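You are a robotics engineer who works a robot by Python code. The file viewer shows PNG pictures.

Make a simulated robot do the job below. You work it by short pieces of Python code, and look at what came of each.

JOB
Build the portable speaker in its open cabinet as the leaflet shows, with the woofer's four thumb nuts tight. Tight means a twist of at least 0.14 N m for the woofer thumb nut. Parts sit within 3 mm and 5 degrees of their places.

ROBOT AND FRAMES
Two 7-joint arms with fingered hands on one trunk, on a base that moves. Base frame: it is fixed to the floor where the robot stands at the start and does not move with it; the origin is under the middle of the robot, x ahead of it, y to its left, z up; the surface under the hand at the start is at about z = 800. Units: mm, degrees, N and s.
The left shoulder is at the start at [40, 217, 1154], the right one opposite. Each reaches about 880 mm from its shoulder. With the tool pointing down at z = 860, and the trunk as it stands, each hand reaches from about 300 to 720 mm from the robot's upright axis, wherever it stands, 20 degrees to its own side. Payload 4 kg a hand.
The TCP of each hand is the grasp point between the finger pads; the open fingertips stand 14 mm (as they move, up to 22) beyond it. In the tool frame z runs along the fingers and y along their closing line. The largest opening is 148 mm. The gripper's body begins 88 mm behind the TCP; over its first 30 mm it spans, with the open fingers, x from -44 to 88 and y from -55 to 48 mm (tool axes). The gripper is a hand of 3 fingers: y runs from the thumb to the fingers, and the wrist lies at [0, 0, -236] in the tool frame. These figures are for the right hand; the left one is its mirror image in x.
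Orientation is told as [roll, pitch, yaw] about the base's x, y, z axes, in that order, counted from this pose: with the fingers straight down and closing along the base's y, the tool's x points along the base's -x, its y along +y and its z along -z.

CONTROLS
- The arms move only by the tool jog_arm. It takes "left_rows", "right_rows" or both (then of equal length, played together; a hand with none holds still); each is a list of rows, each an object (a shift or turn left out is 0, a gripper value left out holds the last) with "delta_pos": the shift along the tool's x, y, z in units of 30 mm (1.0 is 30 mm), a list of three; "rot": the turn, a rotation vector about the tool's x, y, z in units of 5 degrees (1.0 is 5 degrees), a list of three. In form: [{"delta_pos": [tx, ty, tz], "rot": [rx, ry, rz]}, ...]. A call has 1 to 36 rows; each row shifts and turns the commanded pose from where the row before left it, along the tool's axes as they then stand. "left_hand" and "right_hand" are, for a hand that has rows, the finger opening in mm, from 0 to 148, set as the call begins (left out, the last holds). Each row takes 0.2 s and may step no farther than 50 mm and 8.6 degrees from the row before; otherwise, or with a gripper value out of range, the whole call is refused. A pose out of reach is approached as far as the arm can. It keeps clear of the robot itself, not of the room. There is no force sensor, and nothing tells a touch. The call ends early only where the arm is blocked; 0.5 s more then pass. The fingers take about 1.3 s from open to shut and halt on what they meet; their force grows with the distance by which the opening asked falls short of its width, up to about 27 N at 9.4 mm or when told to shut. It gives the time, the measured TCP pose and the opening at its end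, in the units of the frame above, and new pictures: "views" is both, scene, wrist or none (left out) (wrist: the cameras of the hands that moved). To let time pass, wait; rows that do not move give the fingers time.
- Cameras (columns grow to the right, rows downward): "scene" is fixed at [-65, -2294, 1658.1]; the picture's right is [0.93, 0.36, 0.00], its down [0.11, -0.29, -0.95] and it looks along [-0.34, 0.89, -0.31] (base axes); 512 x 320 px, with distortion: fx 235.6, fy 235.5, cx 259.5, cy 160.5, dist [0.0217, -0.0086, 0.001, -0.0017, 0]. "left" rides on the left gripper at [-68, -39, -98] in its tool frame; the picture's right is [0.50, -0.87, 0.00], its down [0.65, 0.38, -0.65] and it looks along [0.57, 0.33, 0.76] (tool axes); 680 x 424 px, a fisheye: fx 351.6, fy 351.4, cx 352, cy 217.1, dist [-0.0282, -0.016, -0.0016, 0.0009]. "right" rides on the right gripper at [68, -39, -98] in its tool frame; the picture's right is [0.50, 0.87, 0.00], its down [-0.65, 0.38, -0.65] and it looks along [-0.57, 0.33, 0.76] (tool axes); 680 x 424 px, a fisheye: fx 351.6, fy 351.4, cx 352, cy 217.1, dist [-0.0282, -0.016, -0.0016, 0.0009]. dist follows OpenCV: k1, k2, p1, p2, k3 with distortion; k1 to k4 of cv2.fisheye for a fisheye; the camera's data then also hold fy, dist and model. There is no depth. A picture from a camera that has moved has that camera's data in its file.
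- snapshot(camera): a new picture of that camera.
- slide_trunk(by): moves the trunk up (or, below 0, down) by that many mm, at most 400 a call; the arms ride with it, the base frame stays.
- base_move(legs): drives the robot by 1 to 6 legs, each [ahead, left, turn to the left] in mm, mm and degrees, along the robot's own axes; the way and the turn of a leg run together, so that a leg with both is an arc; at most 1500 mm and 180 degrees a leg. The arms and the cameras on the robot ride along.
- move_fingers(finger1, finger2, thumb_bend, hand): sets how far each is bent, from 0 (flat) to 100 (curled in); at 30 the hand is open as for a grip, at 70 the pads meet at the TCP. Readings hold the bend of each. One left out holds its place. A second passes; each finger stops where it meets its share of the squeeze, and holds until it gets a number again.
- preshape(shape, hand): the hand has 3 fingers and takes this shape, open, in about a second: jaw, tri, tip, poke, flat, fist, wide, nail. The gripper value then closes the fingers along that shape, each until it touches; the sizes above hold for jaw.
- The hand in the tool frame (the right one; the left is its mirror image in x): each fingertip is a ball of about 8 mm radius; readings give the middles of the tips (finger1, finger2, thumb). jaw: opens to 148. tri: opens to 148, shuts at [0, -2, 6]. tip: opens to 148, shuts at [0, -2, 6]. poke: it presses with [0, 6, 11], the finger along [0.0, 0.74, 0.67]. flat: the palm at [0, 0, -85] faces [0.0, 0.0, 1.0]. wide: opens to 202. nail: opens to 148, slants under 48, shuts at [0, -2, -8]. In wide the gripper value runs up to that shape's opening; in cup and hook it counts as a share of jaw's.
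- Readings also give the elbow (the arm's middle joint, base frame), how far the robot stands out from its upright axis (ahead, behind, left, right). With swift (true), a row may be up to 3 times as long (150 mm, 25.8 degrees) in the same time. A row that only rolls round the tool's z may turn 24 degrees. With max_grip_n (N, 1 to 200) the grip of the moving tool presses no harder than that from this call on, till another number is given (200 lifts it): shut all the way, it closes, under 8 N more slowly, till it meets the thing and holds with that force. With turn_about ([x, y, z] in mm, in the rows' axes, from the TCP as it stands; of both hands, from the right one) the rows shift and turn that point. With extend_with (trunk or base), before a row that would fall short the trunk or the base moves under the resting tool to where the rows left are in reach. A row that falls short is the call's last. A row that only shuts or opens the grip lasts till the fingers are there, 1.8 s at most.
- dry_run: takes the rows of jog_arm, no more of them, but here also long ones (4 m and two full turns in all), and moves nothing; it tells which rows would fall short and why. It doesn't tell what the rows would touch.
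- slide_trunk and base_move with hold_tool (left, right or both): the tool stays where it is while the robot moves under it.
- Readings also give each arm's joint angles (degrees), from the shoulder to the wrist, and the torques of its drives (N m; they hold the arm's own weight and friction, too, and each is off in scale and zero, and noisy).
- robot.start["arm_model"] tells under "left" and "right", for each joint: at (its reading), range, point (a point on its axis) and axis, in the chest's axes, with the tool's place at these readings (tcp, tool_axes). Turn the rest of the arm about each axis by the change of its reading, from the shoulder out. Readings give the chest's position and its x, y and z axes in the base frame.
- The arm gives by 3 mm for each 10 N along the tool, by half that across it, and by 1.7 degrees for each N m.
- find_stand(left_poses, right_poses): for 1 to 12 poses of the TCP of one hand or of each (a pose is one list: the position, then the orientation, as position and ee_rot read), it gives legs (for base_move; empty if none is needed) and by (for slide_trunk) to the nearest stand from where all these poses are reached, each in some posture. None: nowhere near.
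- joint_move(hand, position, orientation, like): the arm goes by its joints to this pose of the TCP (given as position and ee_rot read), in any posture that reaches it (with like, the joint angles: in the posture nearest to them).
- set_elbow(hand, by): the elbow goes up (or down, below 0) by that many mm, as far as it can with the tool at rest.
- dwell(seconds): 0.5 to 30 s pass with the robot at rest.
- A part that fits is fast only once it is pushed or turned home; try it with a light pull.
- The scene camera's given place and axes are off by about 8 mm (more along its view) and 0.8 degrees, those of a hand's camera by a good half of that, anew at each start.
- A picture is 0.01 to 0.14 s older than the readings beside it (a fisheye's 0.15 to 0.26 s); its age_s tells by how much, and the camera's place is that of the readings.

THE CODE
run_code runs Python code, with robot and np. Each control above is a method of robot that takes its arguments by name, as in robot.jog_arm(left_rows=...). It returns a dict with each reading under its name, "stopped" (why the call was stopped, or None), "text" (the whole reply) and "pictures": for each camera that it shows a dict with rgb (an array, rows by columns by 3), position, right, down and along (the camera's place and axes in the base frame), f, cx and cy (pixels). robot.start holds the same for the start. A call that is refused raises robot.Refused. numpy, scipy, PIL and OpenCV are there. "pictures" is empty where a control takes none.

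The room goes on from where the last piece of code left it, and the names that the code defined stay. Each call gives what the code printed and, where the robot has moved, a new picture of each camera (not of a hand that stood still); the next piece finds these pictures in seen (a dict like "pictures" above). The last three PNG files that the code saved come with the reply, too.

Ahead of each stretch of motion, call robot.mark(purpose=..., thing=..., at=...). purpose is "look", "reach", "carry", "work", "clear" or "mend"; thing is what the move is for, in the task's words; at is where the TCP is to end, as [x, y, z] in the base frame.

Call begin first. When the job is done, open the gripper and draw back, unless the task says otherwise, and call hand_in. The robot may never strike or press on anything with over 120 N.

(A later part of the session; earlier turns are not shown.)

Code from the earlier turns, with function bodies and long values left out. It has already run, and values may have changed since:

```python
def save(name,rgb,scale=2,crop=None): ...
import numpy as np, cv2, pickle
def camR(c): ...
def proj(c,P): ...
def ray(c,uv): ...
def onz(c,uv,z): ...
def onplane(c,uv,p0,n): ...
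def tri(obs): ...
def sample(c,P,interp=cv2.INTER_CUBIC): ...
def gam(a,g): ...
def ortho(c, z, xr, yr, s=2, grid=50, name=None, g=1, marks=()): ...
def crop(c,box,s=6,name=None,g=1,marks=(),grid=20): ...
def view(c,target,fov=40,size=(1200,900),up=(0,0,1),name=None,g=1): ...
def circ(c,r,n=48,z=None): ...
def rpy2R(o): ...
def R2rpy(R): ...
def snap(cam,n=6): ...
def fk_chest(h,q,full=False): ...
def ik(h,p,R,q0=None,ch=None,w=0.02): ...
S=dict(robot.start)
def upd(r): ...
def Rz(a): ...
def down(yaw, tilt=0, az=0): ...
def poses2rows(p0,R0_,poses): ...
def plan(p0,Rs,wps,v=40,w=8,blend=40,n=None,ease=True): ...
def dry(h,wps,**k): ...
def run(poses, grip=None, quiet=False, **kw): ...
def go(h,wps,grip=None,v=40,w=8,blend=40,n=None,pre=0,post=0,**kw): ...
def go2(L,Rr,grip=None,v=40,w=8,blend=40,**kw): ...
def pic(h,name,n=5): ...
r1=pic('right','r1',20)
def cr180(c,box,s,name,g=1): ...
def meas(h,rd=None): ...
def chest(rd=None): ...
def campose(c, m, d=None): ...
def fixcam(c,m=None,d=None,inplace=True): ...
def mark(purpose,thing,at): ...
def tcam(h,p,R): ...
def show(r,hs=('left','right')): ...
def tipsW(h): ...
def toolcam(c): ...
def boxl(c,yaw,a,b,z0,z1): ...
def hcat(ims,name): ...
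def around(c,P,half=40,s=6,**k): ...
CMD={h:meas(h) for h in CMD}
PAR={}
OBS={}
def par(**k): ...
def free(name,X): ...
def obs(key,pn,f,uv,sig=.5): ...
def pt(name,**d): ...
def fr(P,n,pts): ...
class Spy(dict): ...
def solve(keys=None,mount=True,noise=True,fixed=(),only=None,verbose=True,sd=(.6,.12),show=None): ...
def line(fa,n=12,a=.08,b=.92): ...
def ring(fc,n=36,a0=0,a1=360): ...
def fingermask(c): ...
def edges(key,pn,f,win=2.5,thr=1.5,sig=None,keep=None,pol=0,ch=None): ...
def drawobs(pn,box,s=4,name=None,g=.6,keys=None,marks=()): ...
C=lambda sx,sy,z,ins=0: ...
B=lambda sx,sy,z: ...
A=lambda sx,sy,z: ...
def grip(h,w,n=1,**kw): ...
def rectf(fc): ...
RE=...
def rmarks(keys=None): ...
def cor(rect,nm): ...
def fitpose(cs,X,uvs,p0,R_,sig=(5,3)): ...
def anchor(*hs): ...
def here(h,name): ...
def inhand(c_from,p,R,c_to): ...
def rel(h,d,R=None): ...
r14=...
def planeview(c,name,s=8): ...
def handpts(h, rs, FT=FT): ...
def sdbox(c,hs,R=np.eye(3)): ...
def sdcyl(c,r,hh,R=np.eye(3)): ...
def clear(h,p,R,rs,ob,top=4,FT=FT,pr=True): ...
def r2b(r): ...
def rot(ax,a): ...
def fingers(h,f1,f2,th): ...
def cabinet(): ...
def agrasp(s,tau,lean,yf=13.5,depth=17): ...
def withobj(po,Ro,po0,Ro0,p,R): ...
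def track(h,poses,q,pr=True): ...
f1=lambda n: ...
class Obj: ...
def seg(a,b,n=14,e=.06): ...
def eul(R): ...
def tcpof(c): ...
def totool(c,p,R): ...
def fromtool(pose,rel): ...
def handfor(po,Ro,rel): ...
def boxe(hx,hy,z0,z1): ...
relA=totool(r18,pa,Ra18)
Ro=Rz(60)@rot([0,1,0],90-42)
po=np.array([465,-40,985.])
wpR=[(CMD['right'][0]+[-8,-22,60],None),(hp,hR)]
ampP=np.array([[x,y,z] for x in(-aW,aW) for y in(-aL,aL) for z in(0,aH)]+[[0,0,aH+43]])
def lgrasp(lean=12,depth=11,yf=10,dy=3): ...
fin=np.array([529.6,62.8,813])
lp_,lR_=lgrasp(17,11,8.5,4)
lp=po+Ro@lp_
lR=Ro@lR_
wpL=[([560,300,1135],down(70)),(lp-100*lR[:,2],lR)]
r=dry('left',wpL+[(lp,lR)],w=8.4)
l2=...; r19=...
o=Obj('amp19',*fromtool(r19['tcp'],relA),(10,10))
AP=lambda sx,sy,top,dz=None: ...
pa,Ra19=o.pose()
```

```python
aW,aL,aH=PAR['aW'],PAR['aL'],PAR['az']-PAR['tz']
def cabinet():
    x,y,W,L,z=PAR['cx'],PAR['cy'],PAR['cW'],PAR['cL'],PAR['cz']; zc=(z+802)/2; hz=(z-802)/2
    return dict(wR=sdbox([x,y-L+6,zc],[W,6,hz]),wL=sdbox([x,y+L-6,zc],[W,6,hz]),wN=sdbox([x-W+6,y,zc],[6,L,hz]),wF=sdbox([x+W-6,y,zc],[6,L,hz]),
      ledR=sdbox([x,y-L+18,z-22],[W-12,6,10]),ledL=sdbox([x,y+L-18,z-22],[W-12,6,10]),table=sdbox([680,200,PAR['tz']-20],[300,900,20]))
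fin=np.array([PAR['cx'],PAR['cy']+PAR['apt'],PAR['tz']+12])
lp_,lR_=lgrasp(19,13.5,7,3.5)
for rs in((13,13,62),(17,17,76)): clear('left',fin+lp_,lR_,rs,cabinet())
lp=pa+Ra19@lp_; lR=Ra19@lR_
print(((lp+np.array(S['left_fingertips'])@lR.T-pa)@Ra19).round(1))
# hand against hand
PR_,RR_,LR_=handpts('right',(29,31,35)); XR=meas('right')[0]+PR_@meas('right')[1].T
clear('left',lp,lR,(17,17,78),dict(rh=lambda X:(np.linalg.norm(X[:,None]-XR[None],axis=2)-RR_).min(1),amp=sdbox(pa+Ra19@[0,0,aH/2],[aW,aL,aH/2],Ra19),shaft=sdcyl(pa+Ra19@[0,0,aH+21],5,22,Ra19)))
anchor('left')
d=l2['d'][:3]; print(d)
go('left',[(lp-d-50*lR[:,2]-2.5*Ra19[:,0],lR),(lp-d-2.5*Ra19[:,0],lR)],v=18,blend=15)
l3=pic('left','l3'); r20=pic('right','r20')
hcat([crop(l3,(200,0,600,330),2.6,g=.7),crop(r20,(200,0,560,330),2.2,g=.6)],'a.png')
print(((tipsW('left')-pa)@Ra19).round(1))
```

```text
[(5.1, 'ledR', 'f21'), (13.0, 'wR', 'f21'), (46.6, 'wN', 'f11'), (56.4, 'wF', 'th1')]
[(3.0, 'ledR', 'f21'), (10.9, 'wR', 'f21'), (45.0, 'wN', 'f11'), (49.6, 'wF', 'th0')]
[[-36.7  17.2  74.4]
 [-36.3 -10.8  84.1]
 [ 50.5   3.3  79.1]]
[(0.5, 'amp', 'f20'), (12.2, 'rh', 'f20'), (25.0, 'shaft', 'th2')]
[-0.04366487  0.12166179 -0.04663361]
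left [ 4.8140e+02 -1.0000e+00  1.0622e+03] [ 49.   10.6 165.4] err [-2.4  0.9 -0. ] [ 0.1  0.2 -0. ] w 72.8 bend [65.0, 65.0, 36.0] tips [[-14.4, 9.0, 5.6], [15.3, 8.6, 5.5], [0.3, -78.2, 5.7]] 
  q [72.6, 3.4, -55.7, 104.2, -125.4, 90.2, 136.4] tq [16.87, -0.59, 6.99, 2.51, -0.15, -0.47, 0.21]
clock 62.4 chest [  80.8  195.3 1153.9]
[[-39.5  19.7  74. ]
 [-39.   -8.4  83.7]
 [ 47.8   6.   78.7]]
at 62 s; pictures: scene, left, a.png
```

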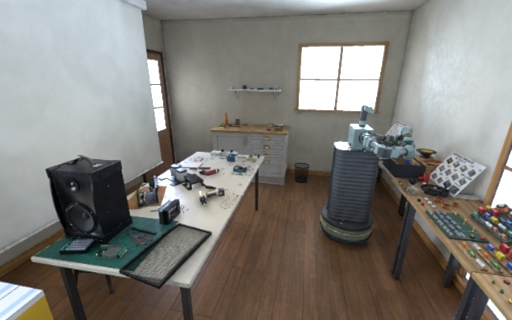

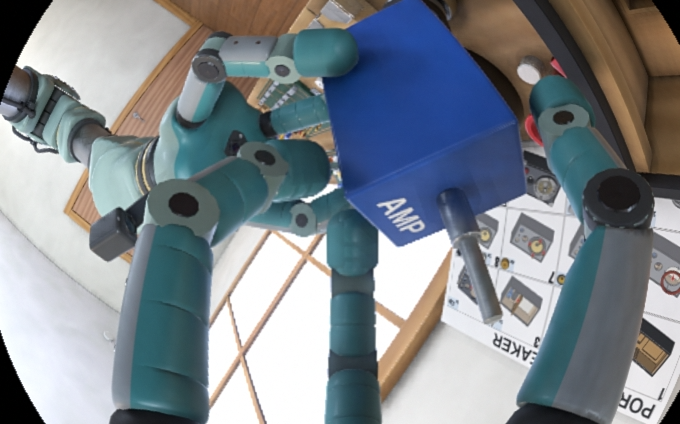

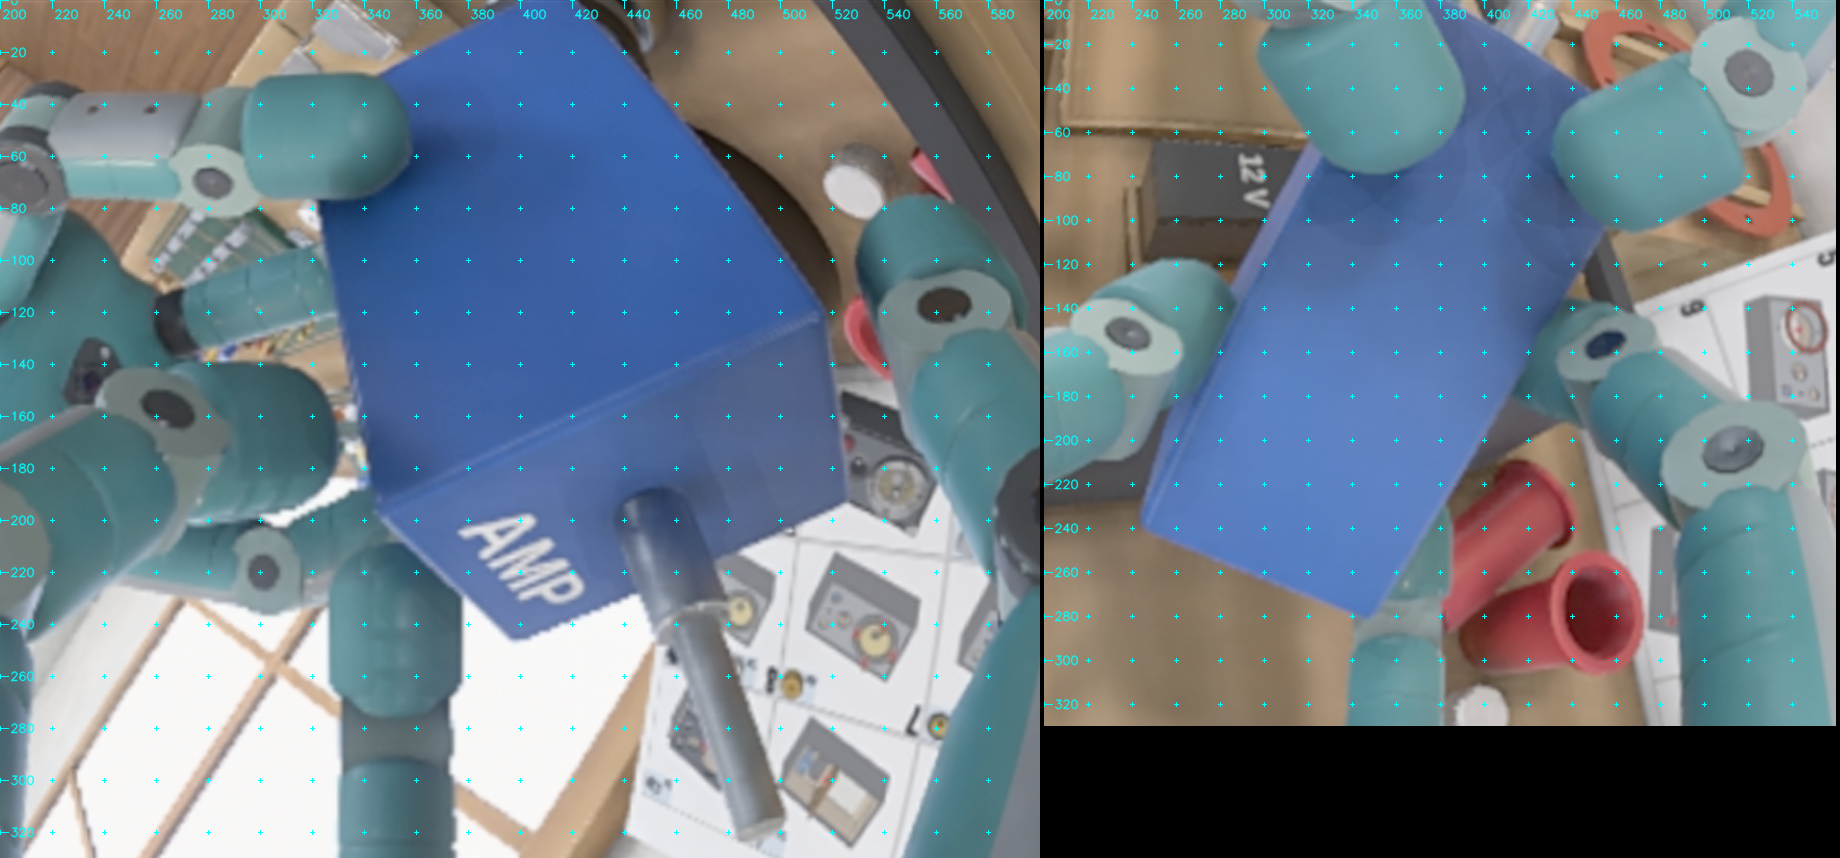

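```python
o=Obj('amp3',pa,Ra19,(5,5))
o.pts('l3',[(AP(-1,1,1),[346,196.5]),(AP(1,1,1),[517,121]),(AP(1,-1,1),[526,193]),(AP(-1,-1,1),[398.5,246.5]),(AP(0,0,1,'ash'),[492.5,318.5])],1)
o.fit()
o.edge('e1','l3',seg([aW,aL,0],[aW,aL,aH]),thr=8); o.edge('e2','l3',seg([-aW,aL,0],[aW,aL,0]),thr=8); o.edge('e3','l3',seg([-aW,aL,0],[-aW,aL,aH]),thr=8)
p3,R3=o.fit(verbose=True); T=(tipsW('left')-p3)@R3; print(T.round(1),eul(Ra19.T@R3))
dx=-(aW+9.5)-T[:2,0].mean(); dy=2-T[:2,1].mean(); print(dx,dy)
run({'left':[rel('left',R3@[dx,dy,0])]*2})
fingers('left',69,69,52)
l4=pic('left','l4'); r21=pic('right','r21')
hcat([crop(l4,(200,0,600,330),2.6,g=.7),crop(r21,(200,0,560,330),2.2,g=.6)],'a.png')
print(((tipsW('left')-p3)@R3).round(1))
```

```text
amp3_rx=-0.3(0.3) amp3_ry=-0.3(0.3) amp3_rz=-0.6(0.3) amp3_x=465.0(0.1) amp3_y=-39.1(0.2) amp3_z=983.7(0.2)

rms 0.71 bad: [(('amp3:p0', 'l3'), 0.9), (('amp3:p1', 'l3'), 0.9), (('amp3:p3', 'l3'), 1.1), (('amp3:p4', 'l3'), 1.4)]
[[-40.   18.   73. ]
 [-39.2 -10.1  82.8]
 [ 47.4   5.4  78. ]] [ 0.16  0.15 -0.7 ]
2.3982909593840844 -1.9436390611018624
left [ 483.4   -1.4 1060.2] [ 49.   10.5 165.4] err [-2.8 -0.  -0.2] [ 0.2  0.3 -0. ] w 72.8 bend [65.0, 65.0, 36.0] tips [[-14.4, 9.0, 5.6], [15.3, 8.6, 5.5], [0.3, -78.2, 5.7]] 
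  q [72.4, 3.4, -55.8, 103.7, -125.4, 89.9, 135.8] tq [17.14, 0.02, 6.68, 1.59, -0.03, -0.63, 0.19]
clock 63.0 chest [  80.9  195.2 1153.9]
left [4.8570e+02 3.0000e-01 1.0597e+03] [ 48.8  10.5 165.6] err [-0.6  1.7 -0.7] [0.3 0.3 0.2] w 51.5 bend [66.0, 66.0, 49.0] tips [[-9.7, 9.6, 8.6], [10.2, 9.9, 7.5], [0.9, -56.0, 7.6]] 
  q [72.4, 3.6, -55.9, 103.7, -125.4, 90.0, 135.7] tq [17.74, -2.97, 7.43, 2.68, 0.28, -1.04, 0.24]
clock 64.1 chest [  80.8  195.3 1153.9]
[[-36.5   9.3  72.5]
 [-36.5  -9.1  80. ]
 [ 29.2   0.9  77.2]]
at 64 s; pictures: scene, left, a.png
```

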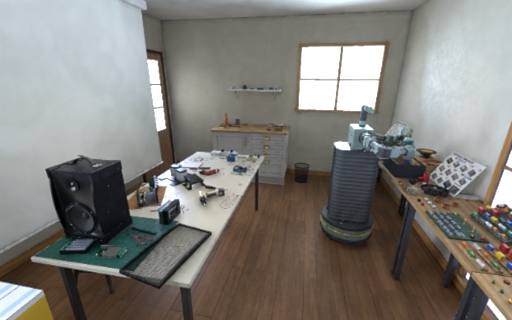

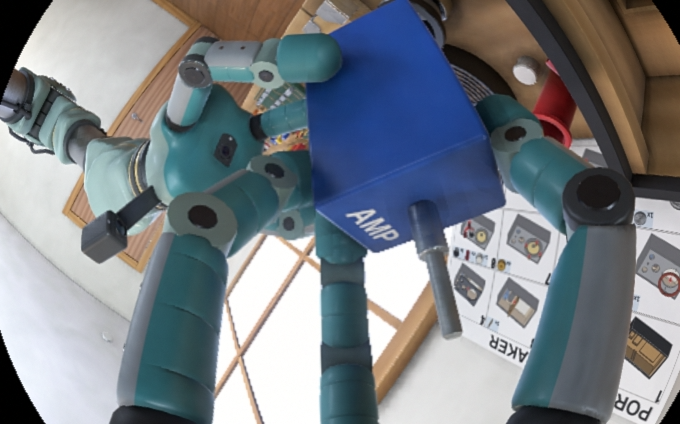

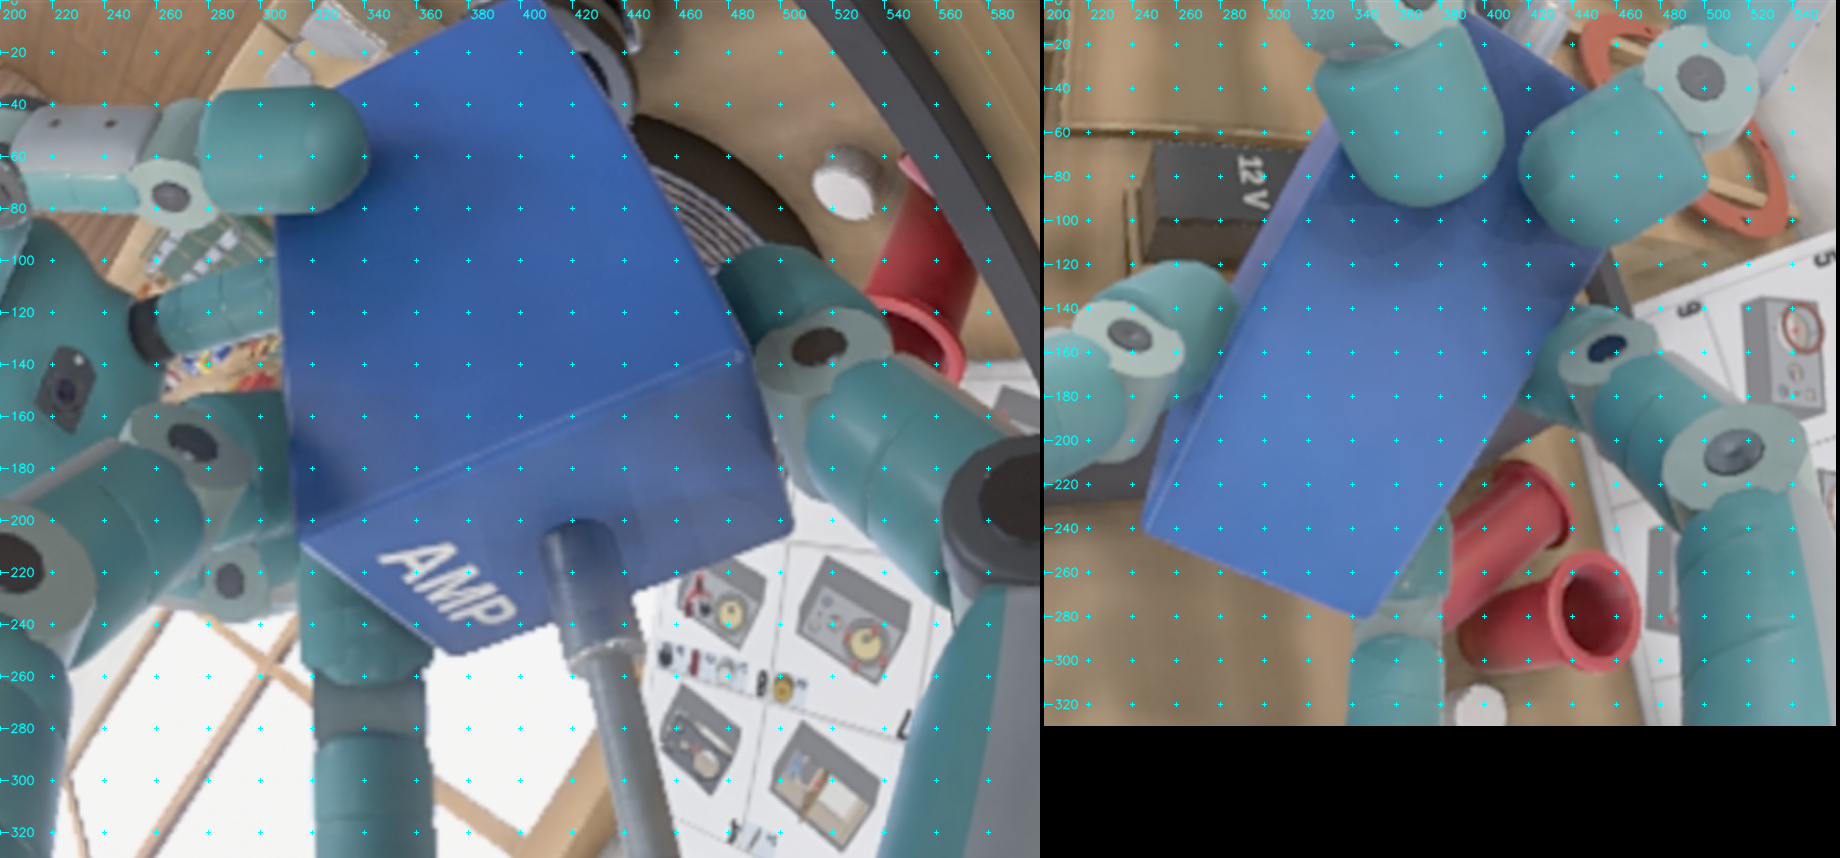

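```python
anchor('right')
p,R=CMD['right']; back=p-100*R[:,2]
mark('clear','amp',back)
ps=[CMD['right']]*3+plan(p,R,[(back,R)],v=30)
run({'right':ps},{'right':72})
l5=pic('left','l5'); r22=pic('right','r22')
hcat([crop(l5,(260,0,560,350),3,g=.7),crop(r22,(200,0,560,330),2.6,g=.6)],'a.png'); show({},('left',))
```

```text
right [ 435.1 -115.4 1064.7] [  -2.7   62.5 -119.7] err [-0.6  2.4 -1.3] [-0.1  0.2 -0. ] w 72.3 bend [51.0, 51.0, 50.0] tips [[38.5, 21.3, 5.5], [-38.0, 21.6, 6.4], [0.3, -43.9, 6.2]] 
  q [98.4, 101.9, -92.0, 125.3, -56.9, 59.7, -159.8] tq [0.97, -1.52, 6.73, 0.56, 0.47, -0.2, -0.05]
clock 67.4 chest [  81.8  195.8 1151.7]
left [4.8380e+02 1.0000e-01 1.0599e+03] [ 48.9  10.6 165.6] err [-2.4  1.5 -0.5] [0.2 0.2 0.2] w 51.4 bend [66.0, 66.0, 48.0] tips [[-10.0, 8.5, 8.5], [10.3, 8.8, 7.7], [0.9, -56.0, 7.6]] 
  q [72.0, 3.2, -55.1, 103.6, -126.0, 91.0, 135.2] tq [18.33, -0.53, 7.73, 2.36, -0.11, -0.86, 0.23]
clock 67.4 chest [  81.8  195.8 1151.7]
at 67 s; pictures: scene, right, a.png
```

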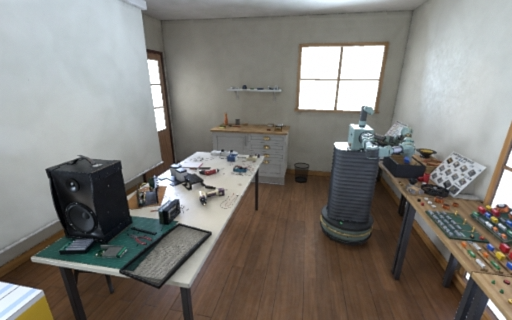

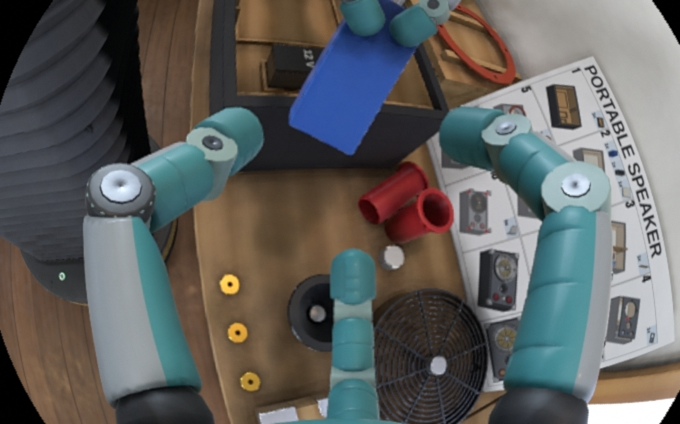

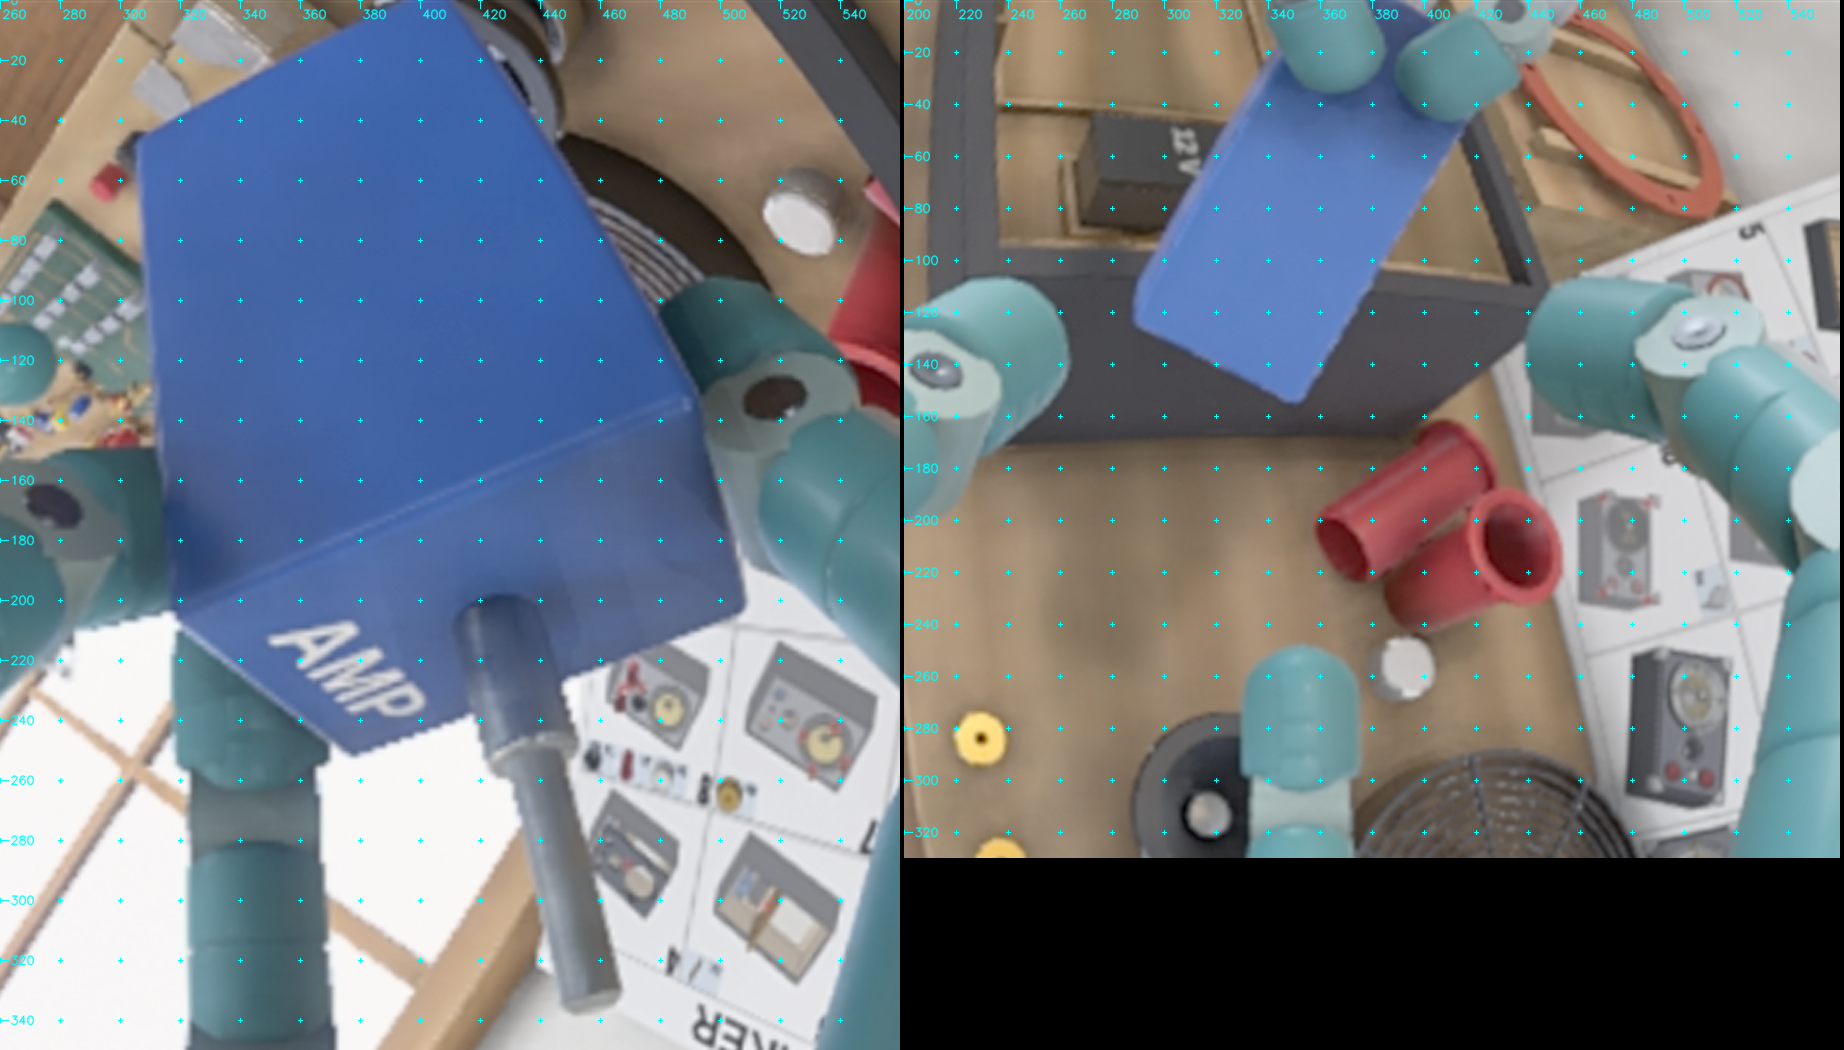

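```python
def fitamp(pn,pose,L):
    o=Obj('amp'+pn,*pose,(5,5)); o.pts(pn,L,1.2); o.fit()
    for it in range(2):
        for i,(a,b) in enumerate((([aW,aL,0],[aW,aL,aH]),([-aW,aL,0],[aW,aL,0]),([-aW,aL,0],[-aW,aL,aH]),([-aW,-aL,aH],[aW,-aL,aH]),([-aW,-aL,aH],[-aW,aL,aH]))): o.edge('e%d'%i,pn,seg(a,b),thr=8,win=3)
        r=o.fit(verbose=it==1)
    return o,r
LA=[(AP(-1,1,1),[316,204.5]),(AP(1,1,1),[491,133]),(AP(1,-1,1),[509,203]),(AP(-1,-1,1),[377.5,252.5]),(AP(0,0,1,'ash'),[457,333]),(AP(-1,1,0),[305,47])]
o,(p5,R5)=fitamp('l5',(p3,R3),LA)
relA=totool(l5,p5,R5); print(relA[0],eul(relA[1]))
anchor('left')
hp,hR=handfor([fin[0],fin[1],925],np.eye(3),relA); print(hp,R2rpy(hR))
mid=handfor([500,20,985],Rz(25)@rot([0,1,0],15),relA)
wp=[mid,(hp+[0,0,45],hR),(hp,hR)]
for p,R in plan(*CMD['left'],wp):
    q,Q=fromtool((p,R),relA); X=q+ampP@Q.T
    print(min((round(float(f(X).min()),0),n) for n,f in cabinet().items()),end=' ')
r=dry('left',wp+[(hp-[0,0,112],hR)])
if 'every row' in r['text']:
    mark('carry','amp',hp-[0,0,110])
    go('left',wp,v=30,w=7,blend=30)
    l6=pic('left','l6'); crop(l6,(260,0,600,350),4,name='a.png',g=.6,marks=rmarks(['ao']))
```

```text
ampl5_rx=3.5(0.2) ampl5_ry=-0.4(0.2) ampl5_rz=0.7(0.3) ampl5_x=463.6(0.1) ampl5_y=-39.4(0.2) ampl5_z=984.7(0.1)

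rms 0.88 bad: [(('ampl5:p0', 'l5'), 1.0), (('ampl5:p1', 'l5'), 1.1), (('ampl5:p2', 'l5'), 1.0), (('ampl5:e0', 'l5'), 1.2)]
[-23.41602395 -25.9278327   80.02741552] [-160.61    3.    -89.47]
[ 508.73178258   67.90640059 1009.50853352] [ 3.18886214 19.35981075 90.5622448 ]
(35.0, 'wR') (31.0, 'wR') (31.0, 'wR') (32.0, 'wR') (37.0, 'wR') (37.0, 'wR') (38.0, 'wR') (38.0, 'wR') (38.0, 'wR') (35.0, 'wR') (27.0, 'wR') (16.0, 'ledR') (7.0, 'ledR') 16 rows: every row is in reach
left fingertips at the last pose, as now bent (base frame): [[481.0, 156.0, 888.0], [484.0, 138.0, 894.0], [547.0, 157.0, 888.0]]
left [ 506.7   65.7 1009.7] [ 3.2 19.4 90.5] err [-2.1 -2.2  0.2] [-0.   0.  -0.1] w 51.0 bend [67.0, 66.0, 48.0] tips [[-10.0, 8.5, 8.5], [10.3, 8.8, 7.7], [0.9, -56.0, 7.6]] 
  q [92.6, 5.3, -78.3, 93.9, -113.7, 98.8, 59.1] tq [18.82, 2.03, 8.32, 0.45, -0.23, -0.44, 0.21]
clock 71.0 chest [  81.8  195.8 1151.7]
at 71 s; pictures: scene, left, a.png
```

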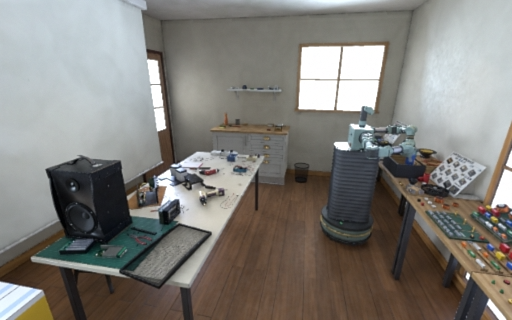

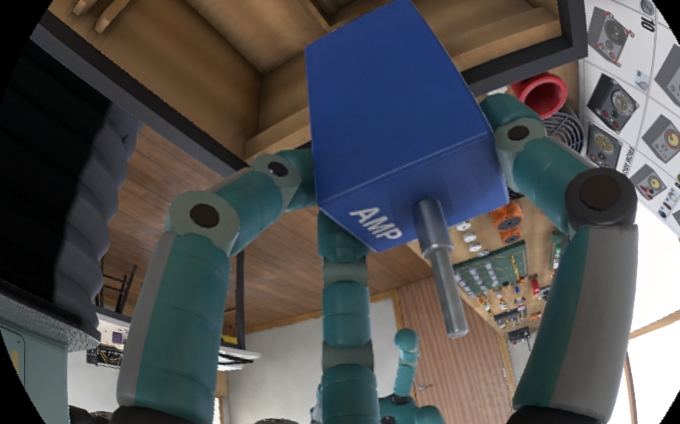

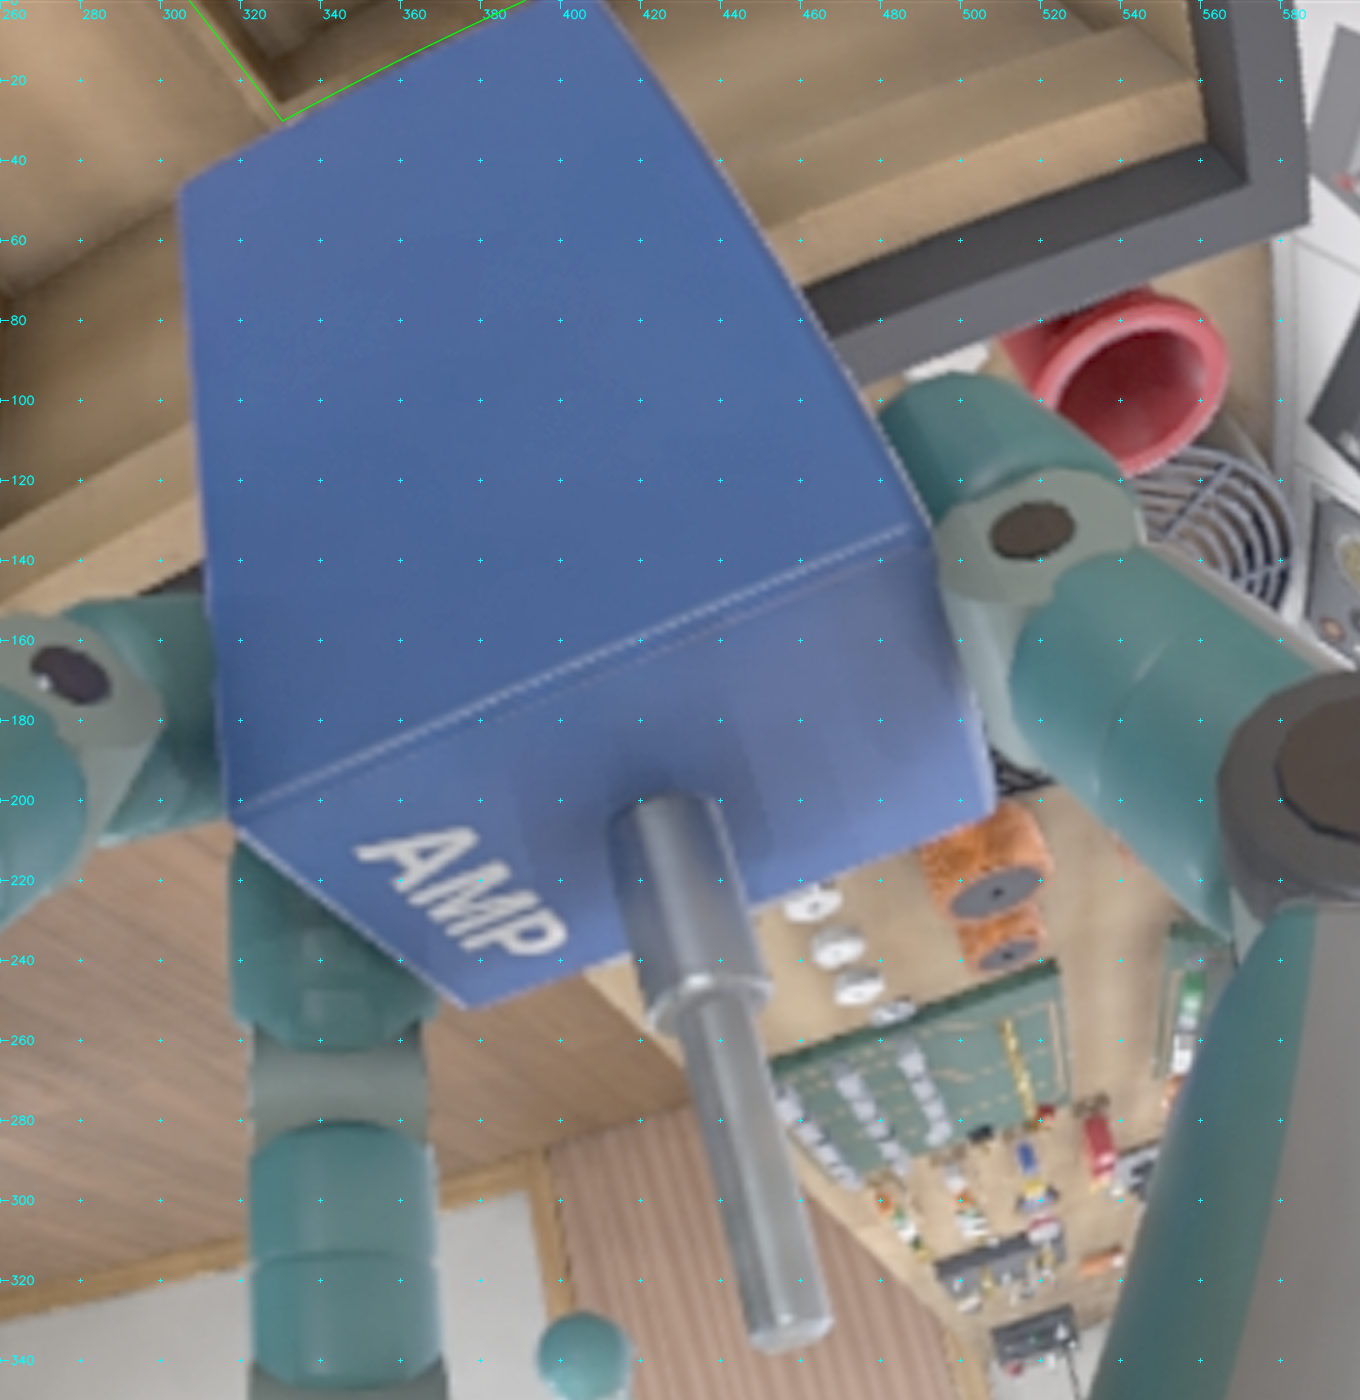

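```python
def dropobs(pre):
    for k in [k for k in OBS if k[0].startswith(pre)]: del OBS[k]
dropobs('amp3'); dropobs('ampl5')
obs('coFR','l6',cor('co','FR'),[587.5,55.5]); obs('ciFR','l6',cor('ci','FR'),[571.5,45.7]); obs('aiNR','l6',cor('ai','NR'),[329.5,25.3],1)
for k in('coR','ciR','coF','coN','ciN'): edges(k,'l6',line(RE[k[:2]][k[2]],40),win=3,thr=5,keep=lambda u:(u[1]<150 and (u[0]>480 or u[0]<240)))
solve(show=lambda n:n in('tz','cz','cx','cy','apt','atz'))
o,(p6,R6)=fitamp('l6',fromtool(tcpof(l6),relA),LA); dropobs('ampl6')
print(p6,eul(R6)); relA=totool(l6,p6,R6)
fin=np.array([PAR['cx'],PAR['cy']+PAR['apt'],PAR['tz']+12])
hp,hR=handfor([fin[0],fin[1],838.5],np.eye(3),relA); d=l6['d'][:3]
anchor('left')
go('left',[(hp-d+[0,0,65],hR),(hp-d,hR)],v=22,blend=10)
l7=pic('left','l7'); q,Q=fromtool(l7['tcp'],relA); print(q,eul(Q))
crop(l7,(260,0,460,120),8,name='a.png',g=.6)
crop(l7,(260,0,460,120),8,name='b.png',g=.6,marks=rmarks(['ao','ai'])+[q+e@Q.T for e in boxe(aW,aL,0,0)]);
```

```text
apt=-136.9(0.3) atz=832.7(0.9) cx=530.1(0.3) cy=200.0(0.3) cz=935.4(0.6) tz=802.9(0.7)
left [-0.54  1.94  3.06  0.06  0.05  0.33] [0.76 0.74 0.57 0.1  0.13 0.09]
right [ 1.17  3.44 -1.1  -0.09 -0.38  0.39] [0.39 0.56 0.62 0.08 0.07 0.07]
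r11 [-0.16 -0.79  0.38 -0.04 -0.03  0.  ]; r14 [-0.83 -0.12 -0.35 -0.09  0.11  0.04]; r15 [-0.46 -0.86 -0.13 -0.07  0.05 -0.04]; r19 [ 0.31  0.   -0.22 -0.06  0.04 -0.06]; r3 [ 0.43 -0.26 -0.6  -0.   -0.04  0.07]; r4 [ 0.01  0.16  0.35 -0.08  0.   -0.1 ]; r6 [ 0.47 -0.3  -0.87 -0.08 -0.02 -0.08]; r7 [-0.04 -0.3   1.23 -0.02  0.01 -0.02]; 
rms 0.48 bad: [(('cFRb', 'r3'), 1.5), (('cFLi', 'l0'), 0.9), (('boNR', 'r0'), 1.0), (('fl-11', 'r6'), 1.0), (('fl1-1', 'r6'), 1.2), (('bNR', 'r4'), 1.0), (('bNL', 'r4'), 0.8), (('bFRb', 'r4'), 2.2), (('diNR', 'r7'), 0.9), (('aoFR', 'r10'), 0.9), (('aoFL', 'r10'), 1.0), (('aiNL', 'r14'), 1.3), (('amp19:p1', 'r19'), 1.3), (('amp19:p2', 'r19'), 2.7), (('ciFR', 'l6'), 1.0)]
ampl6_rx=0.6(0.2) ampl6_ry=0.3(0.1) ampl6_rz=0.2(0.4) ampl6_x=531.0(0.2) ampl6_y=61.5(0.2) ampl6_z=926.4(0.1)

rms 0.99 bad: [(('ampl6:p0', 'l6'), 2.7), (('ampl6:p1', 'l6'), 1.7)]
[531.04518239  61.52433315 926.36407278] [0.6  0.19 0.2 ]
left [508.   70.  922.6] [ 2.8 20.  90.4] err [2.5 1.6 0.9] [-0.  -0.1  0.2] w 51.0 bend [67.0, 67.0, 48.0] tips [[-10.0, 8.5, 8.5], [9.0, 8.4, 7.3], [0.9, -56.0, 7.6]] 
  q [83.5, 6.9, -83.1, 96.8, -120.0, 91.4, 61.8] tq [18.6, 0.87, 8.73, 1.75, -0.27, -0.46, 0.18]
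clock 72.8 chest [  81.8  195.9 1151.7]
[531.71136093  64.51599868 838.96107231] [-0.01 -0.07  0.18]
at 73 s; pictures: scene, left, a.png, b.png
```

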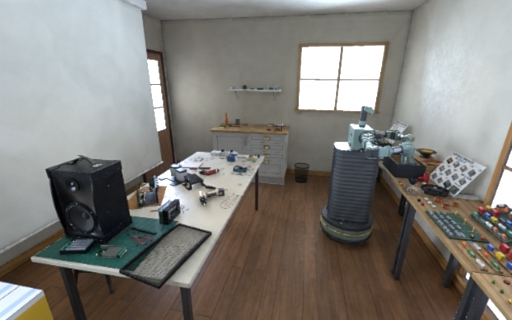

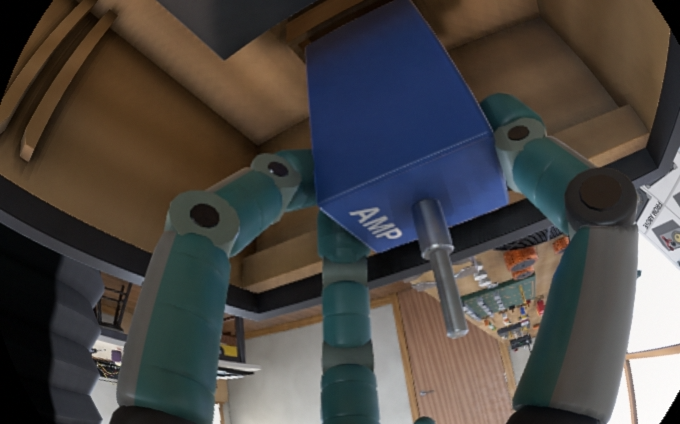

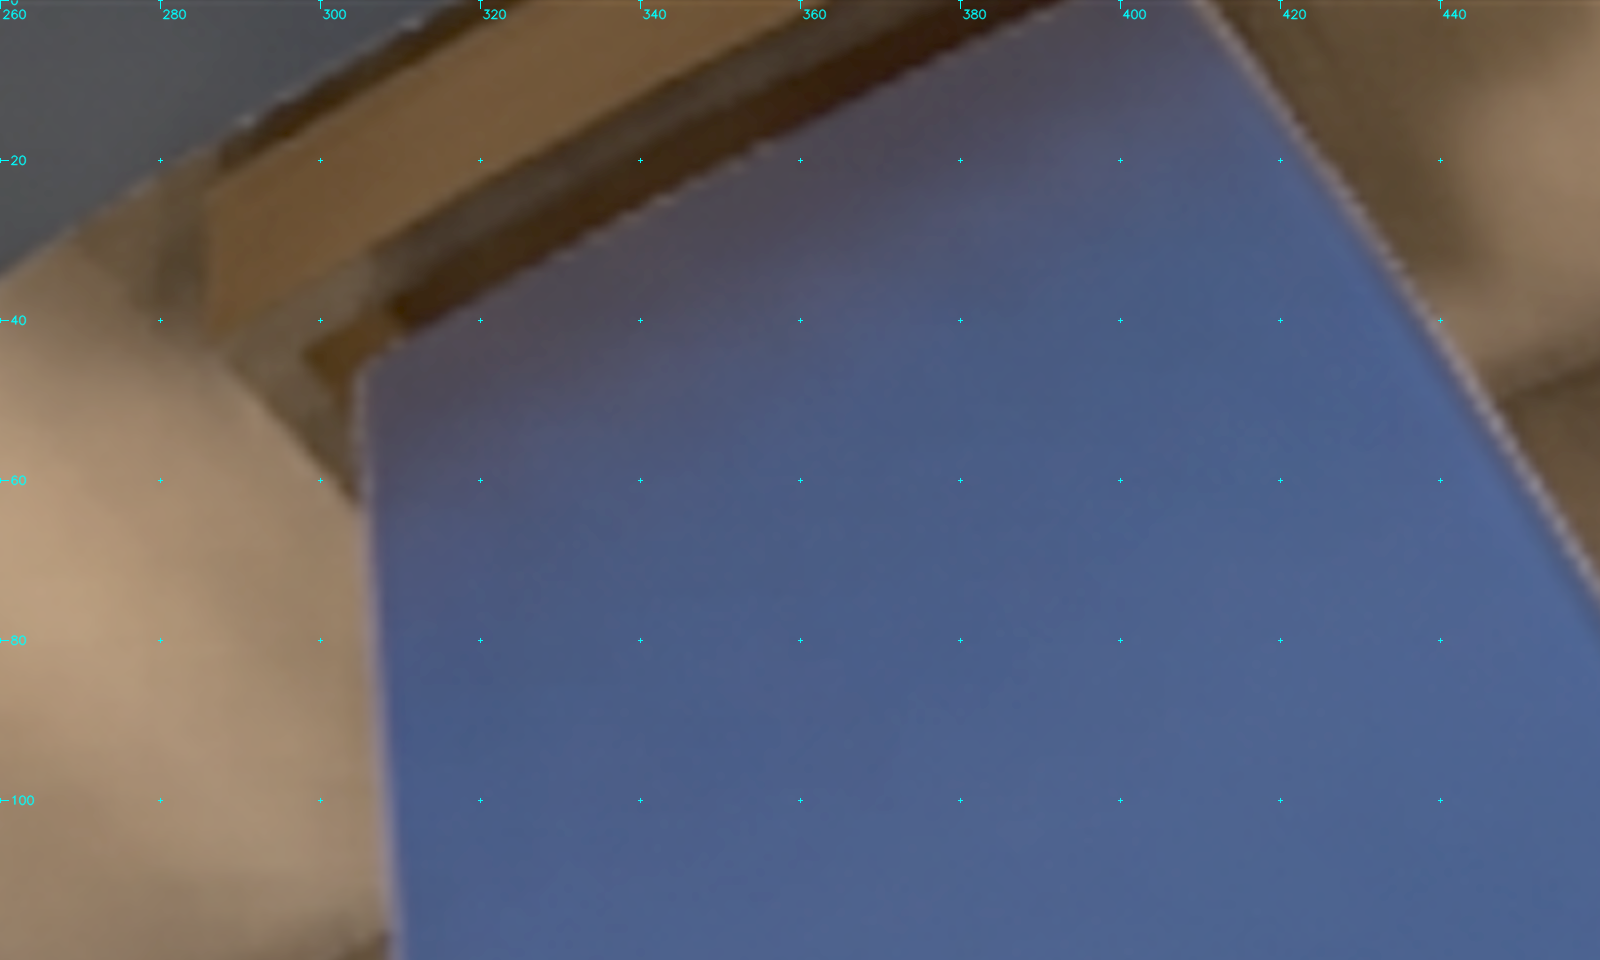

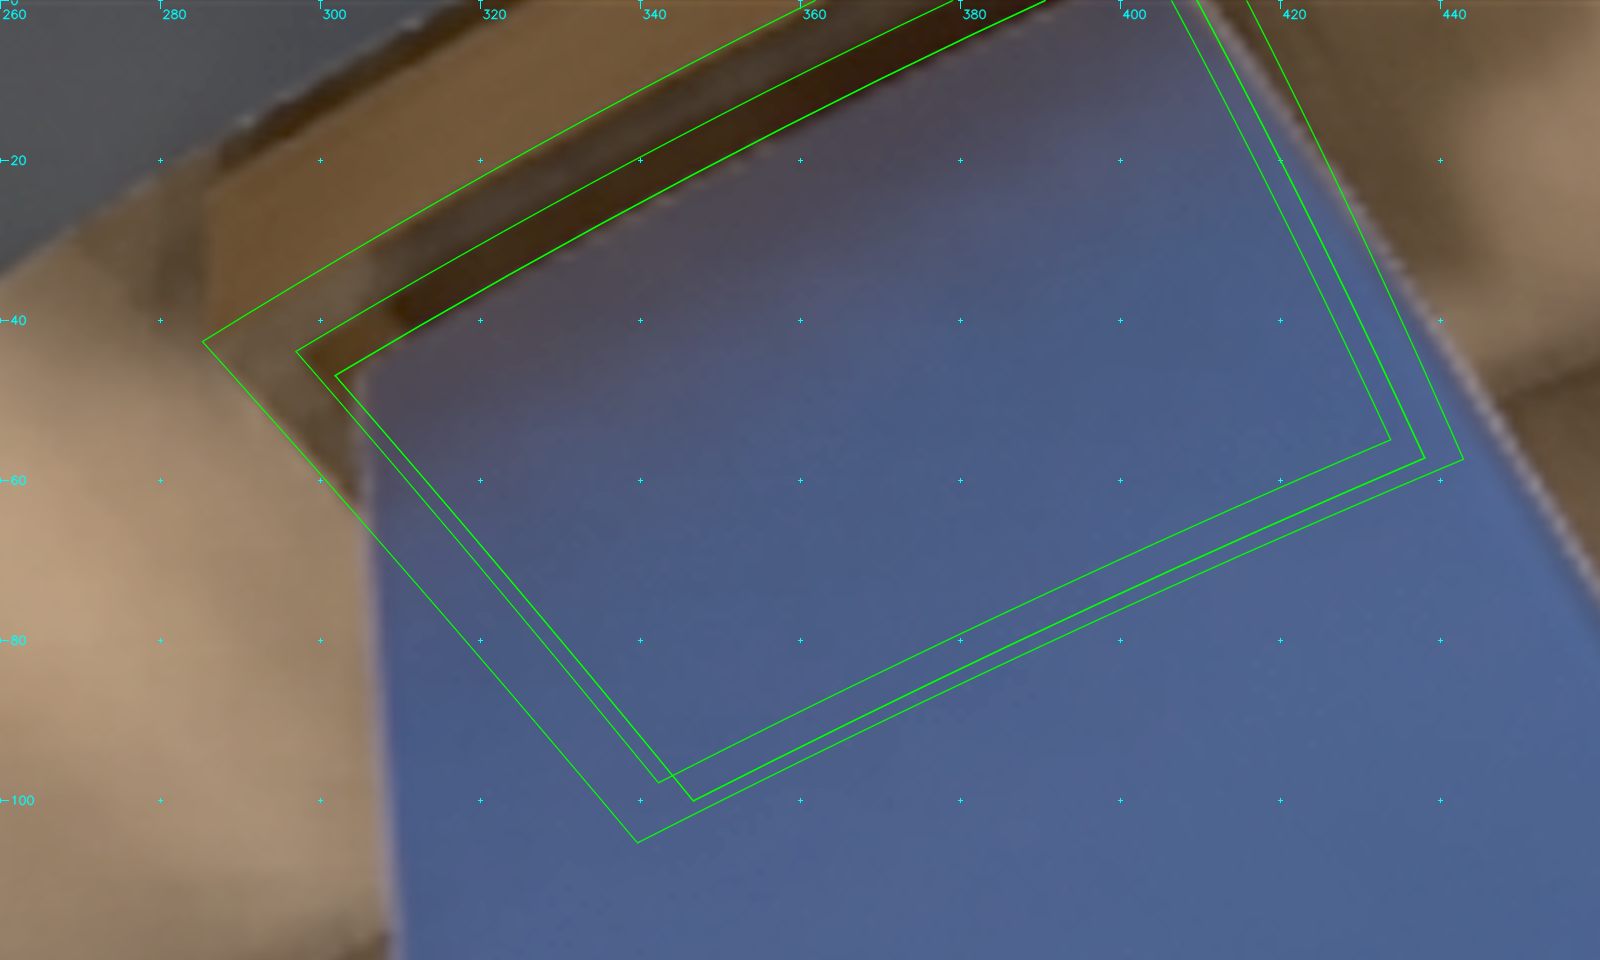

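```python
print(onz(l7,[[297.7,44.3],[378,0]],PAR['atz']).round(1),onz(l7,[[304,46.5],[393,0],[409,0]],839).round(1))
c=np.array([-1.7,-0.9,0])
run({'left':[rel('left',c+[0,0,d]) for d in(-1,-3,-7,-11,-14)]})
l8=pic('left','l8'); q,Q=fromtool(l8['tcp'],relA); print(q,eul(Q))
crop(l8,(240,0,560,350),4,name='a.png',g=.6,marks=[q+e@Q.T for e in boxe(aW,aL,0,aH)]);
```

```text
[[501.3  85.4 832.7]
 [546.3  85.9 832.7]] [[505.   85.7 839. ]
 [552.5  85.7 839. ]
 [559.1  82.1 839. ]]
left [507.6  68.1 908. ] [ 2.8 20.  90.4] err [3.8 0.7 0.3] [-0.  -0.1  0.2] w 51.0 bend [67.0, 67.0, 48.0] tips [[-10.0, 8.5, 8.5], [9.0, 8.4, 7.3], [0.9, -56.0, 7.6]] 
  q [82.2, 6.7, -84.0, 96.7, -121.1, 90.4, 62.3] tq [18.07, 0.82, 8.64, 1.69, -0.19, -0.53, 0.14]
clock 74.2 chest [  81.7  195.9 1151.7]
[531.29590071  62.65928308 824.36107231] [-0.01 -0.07  0.18]
at 74 s; pictures: scene, left, a.png
```

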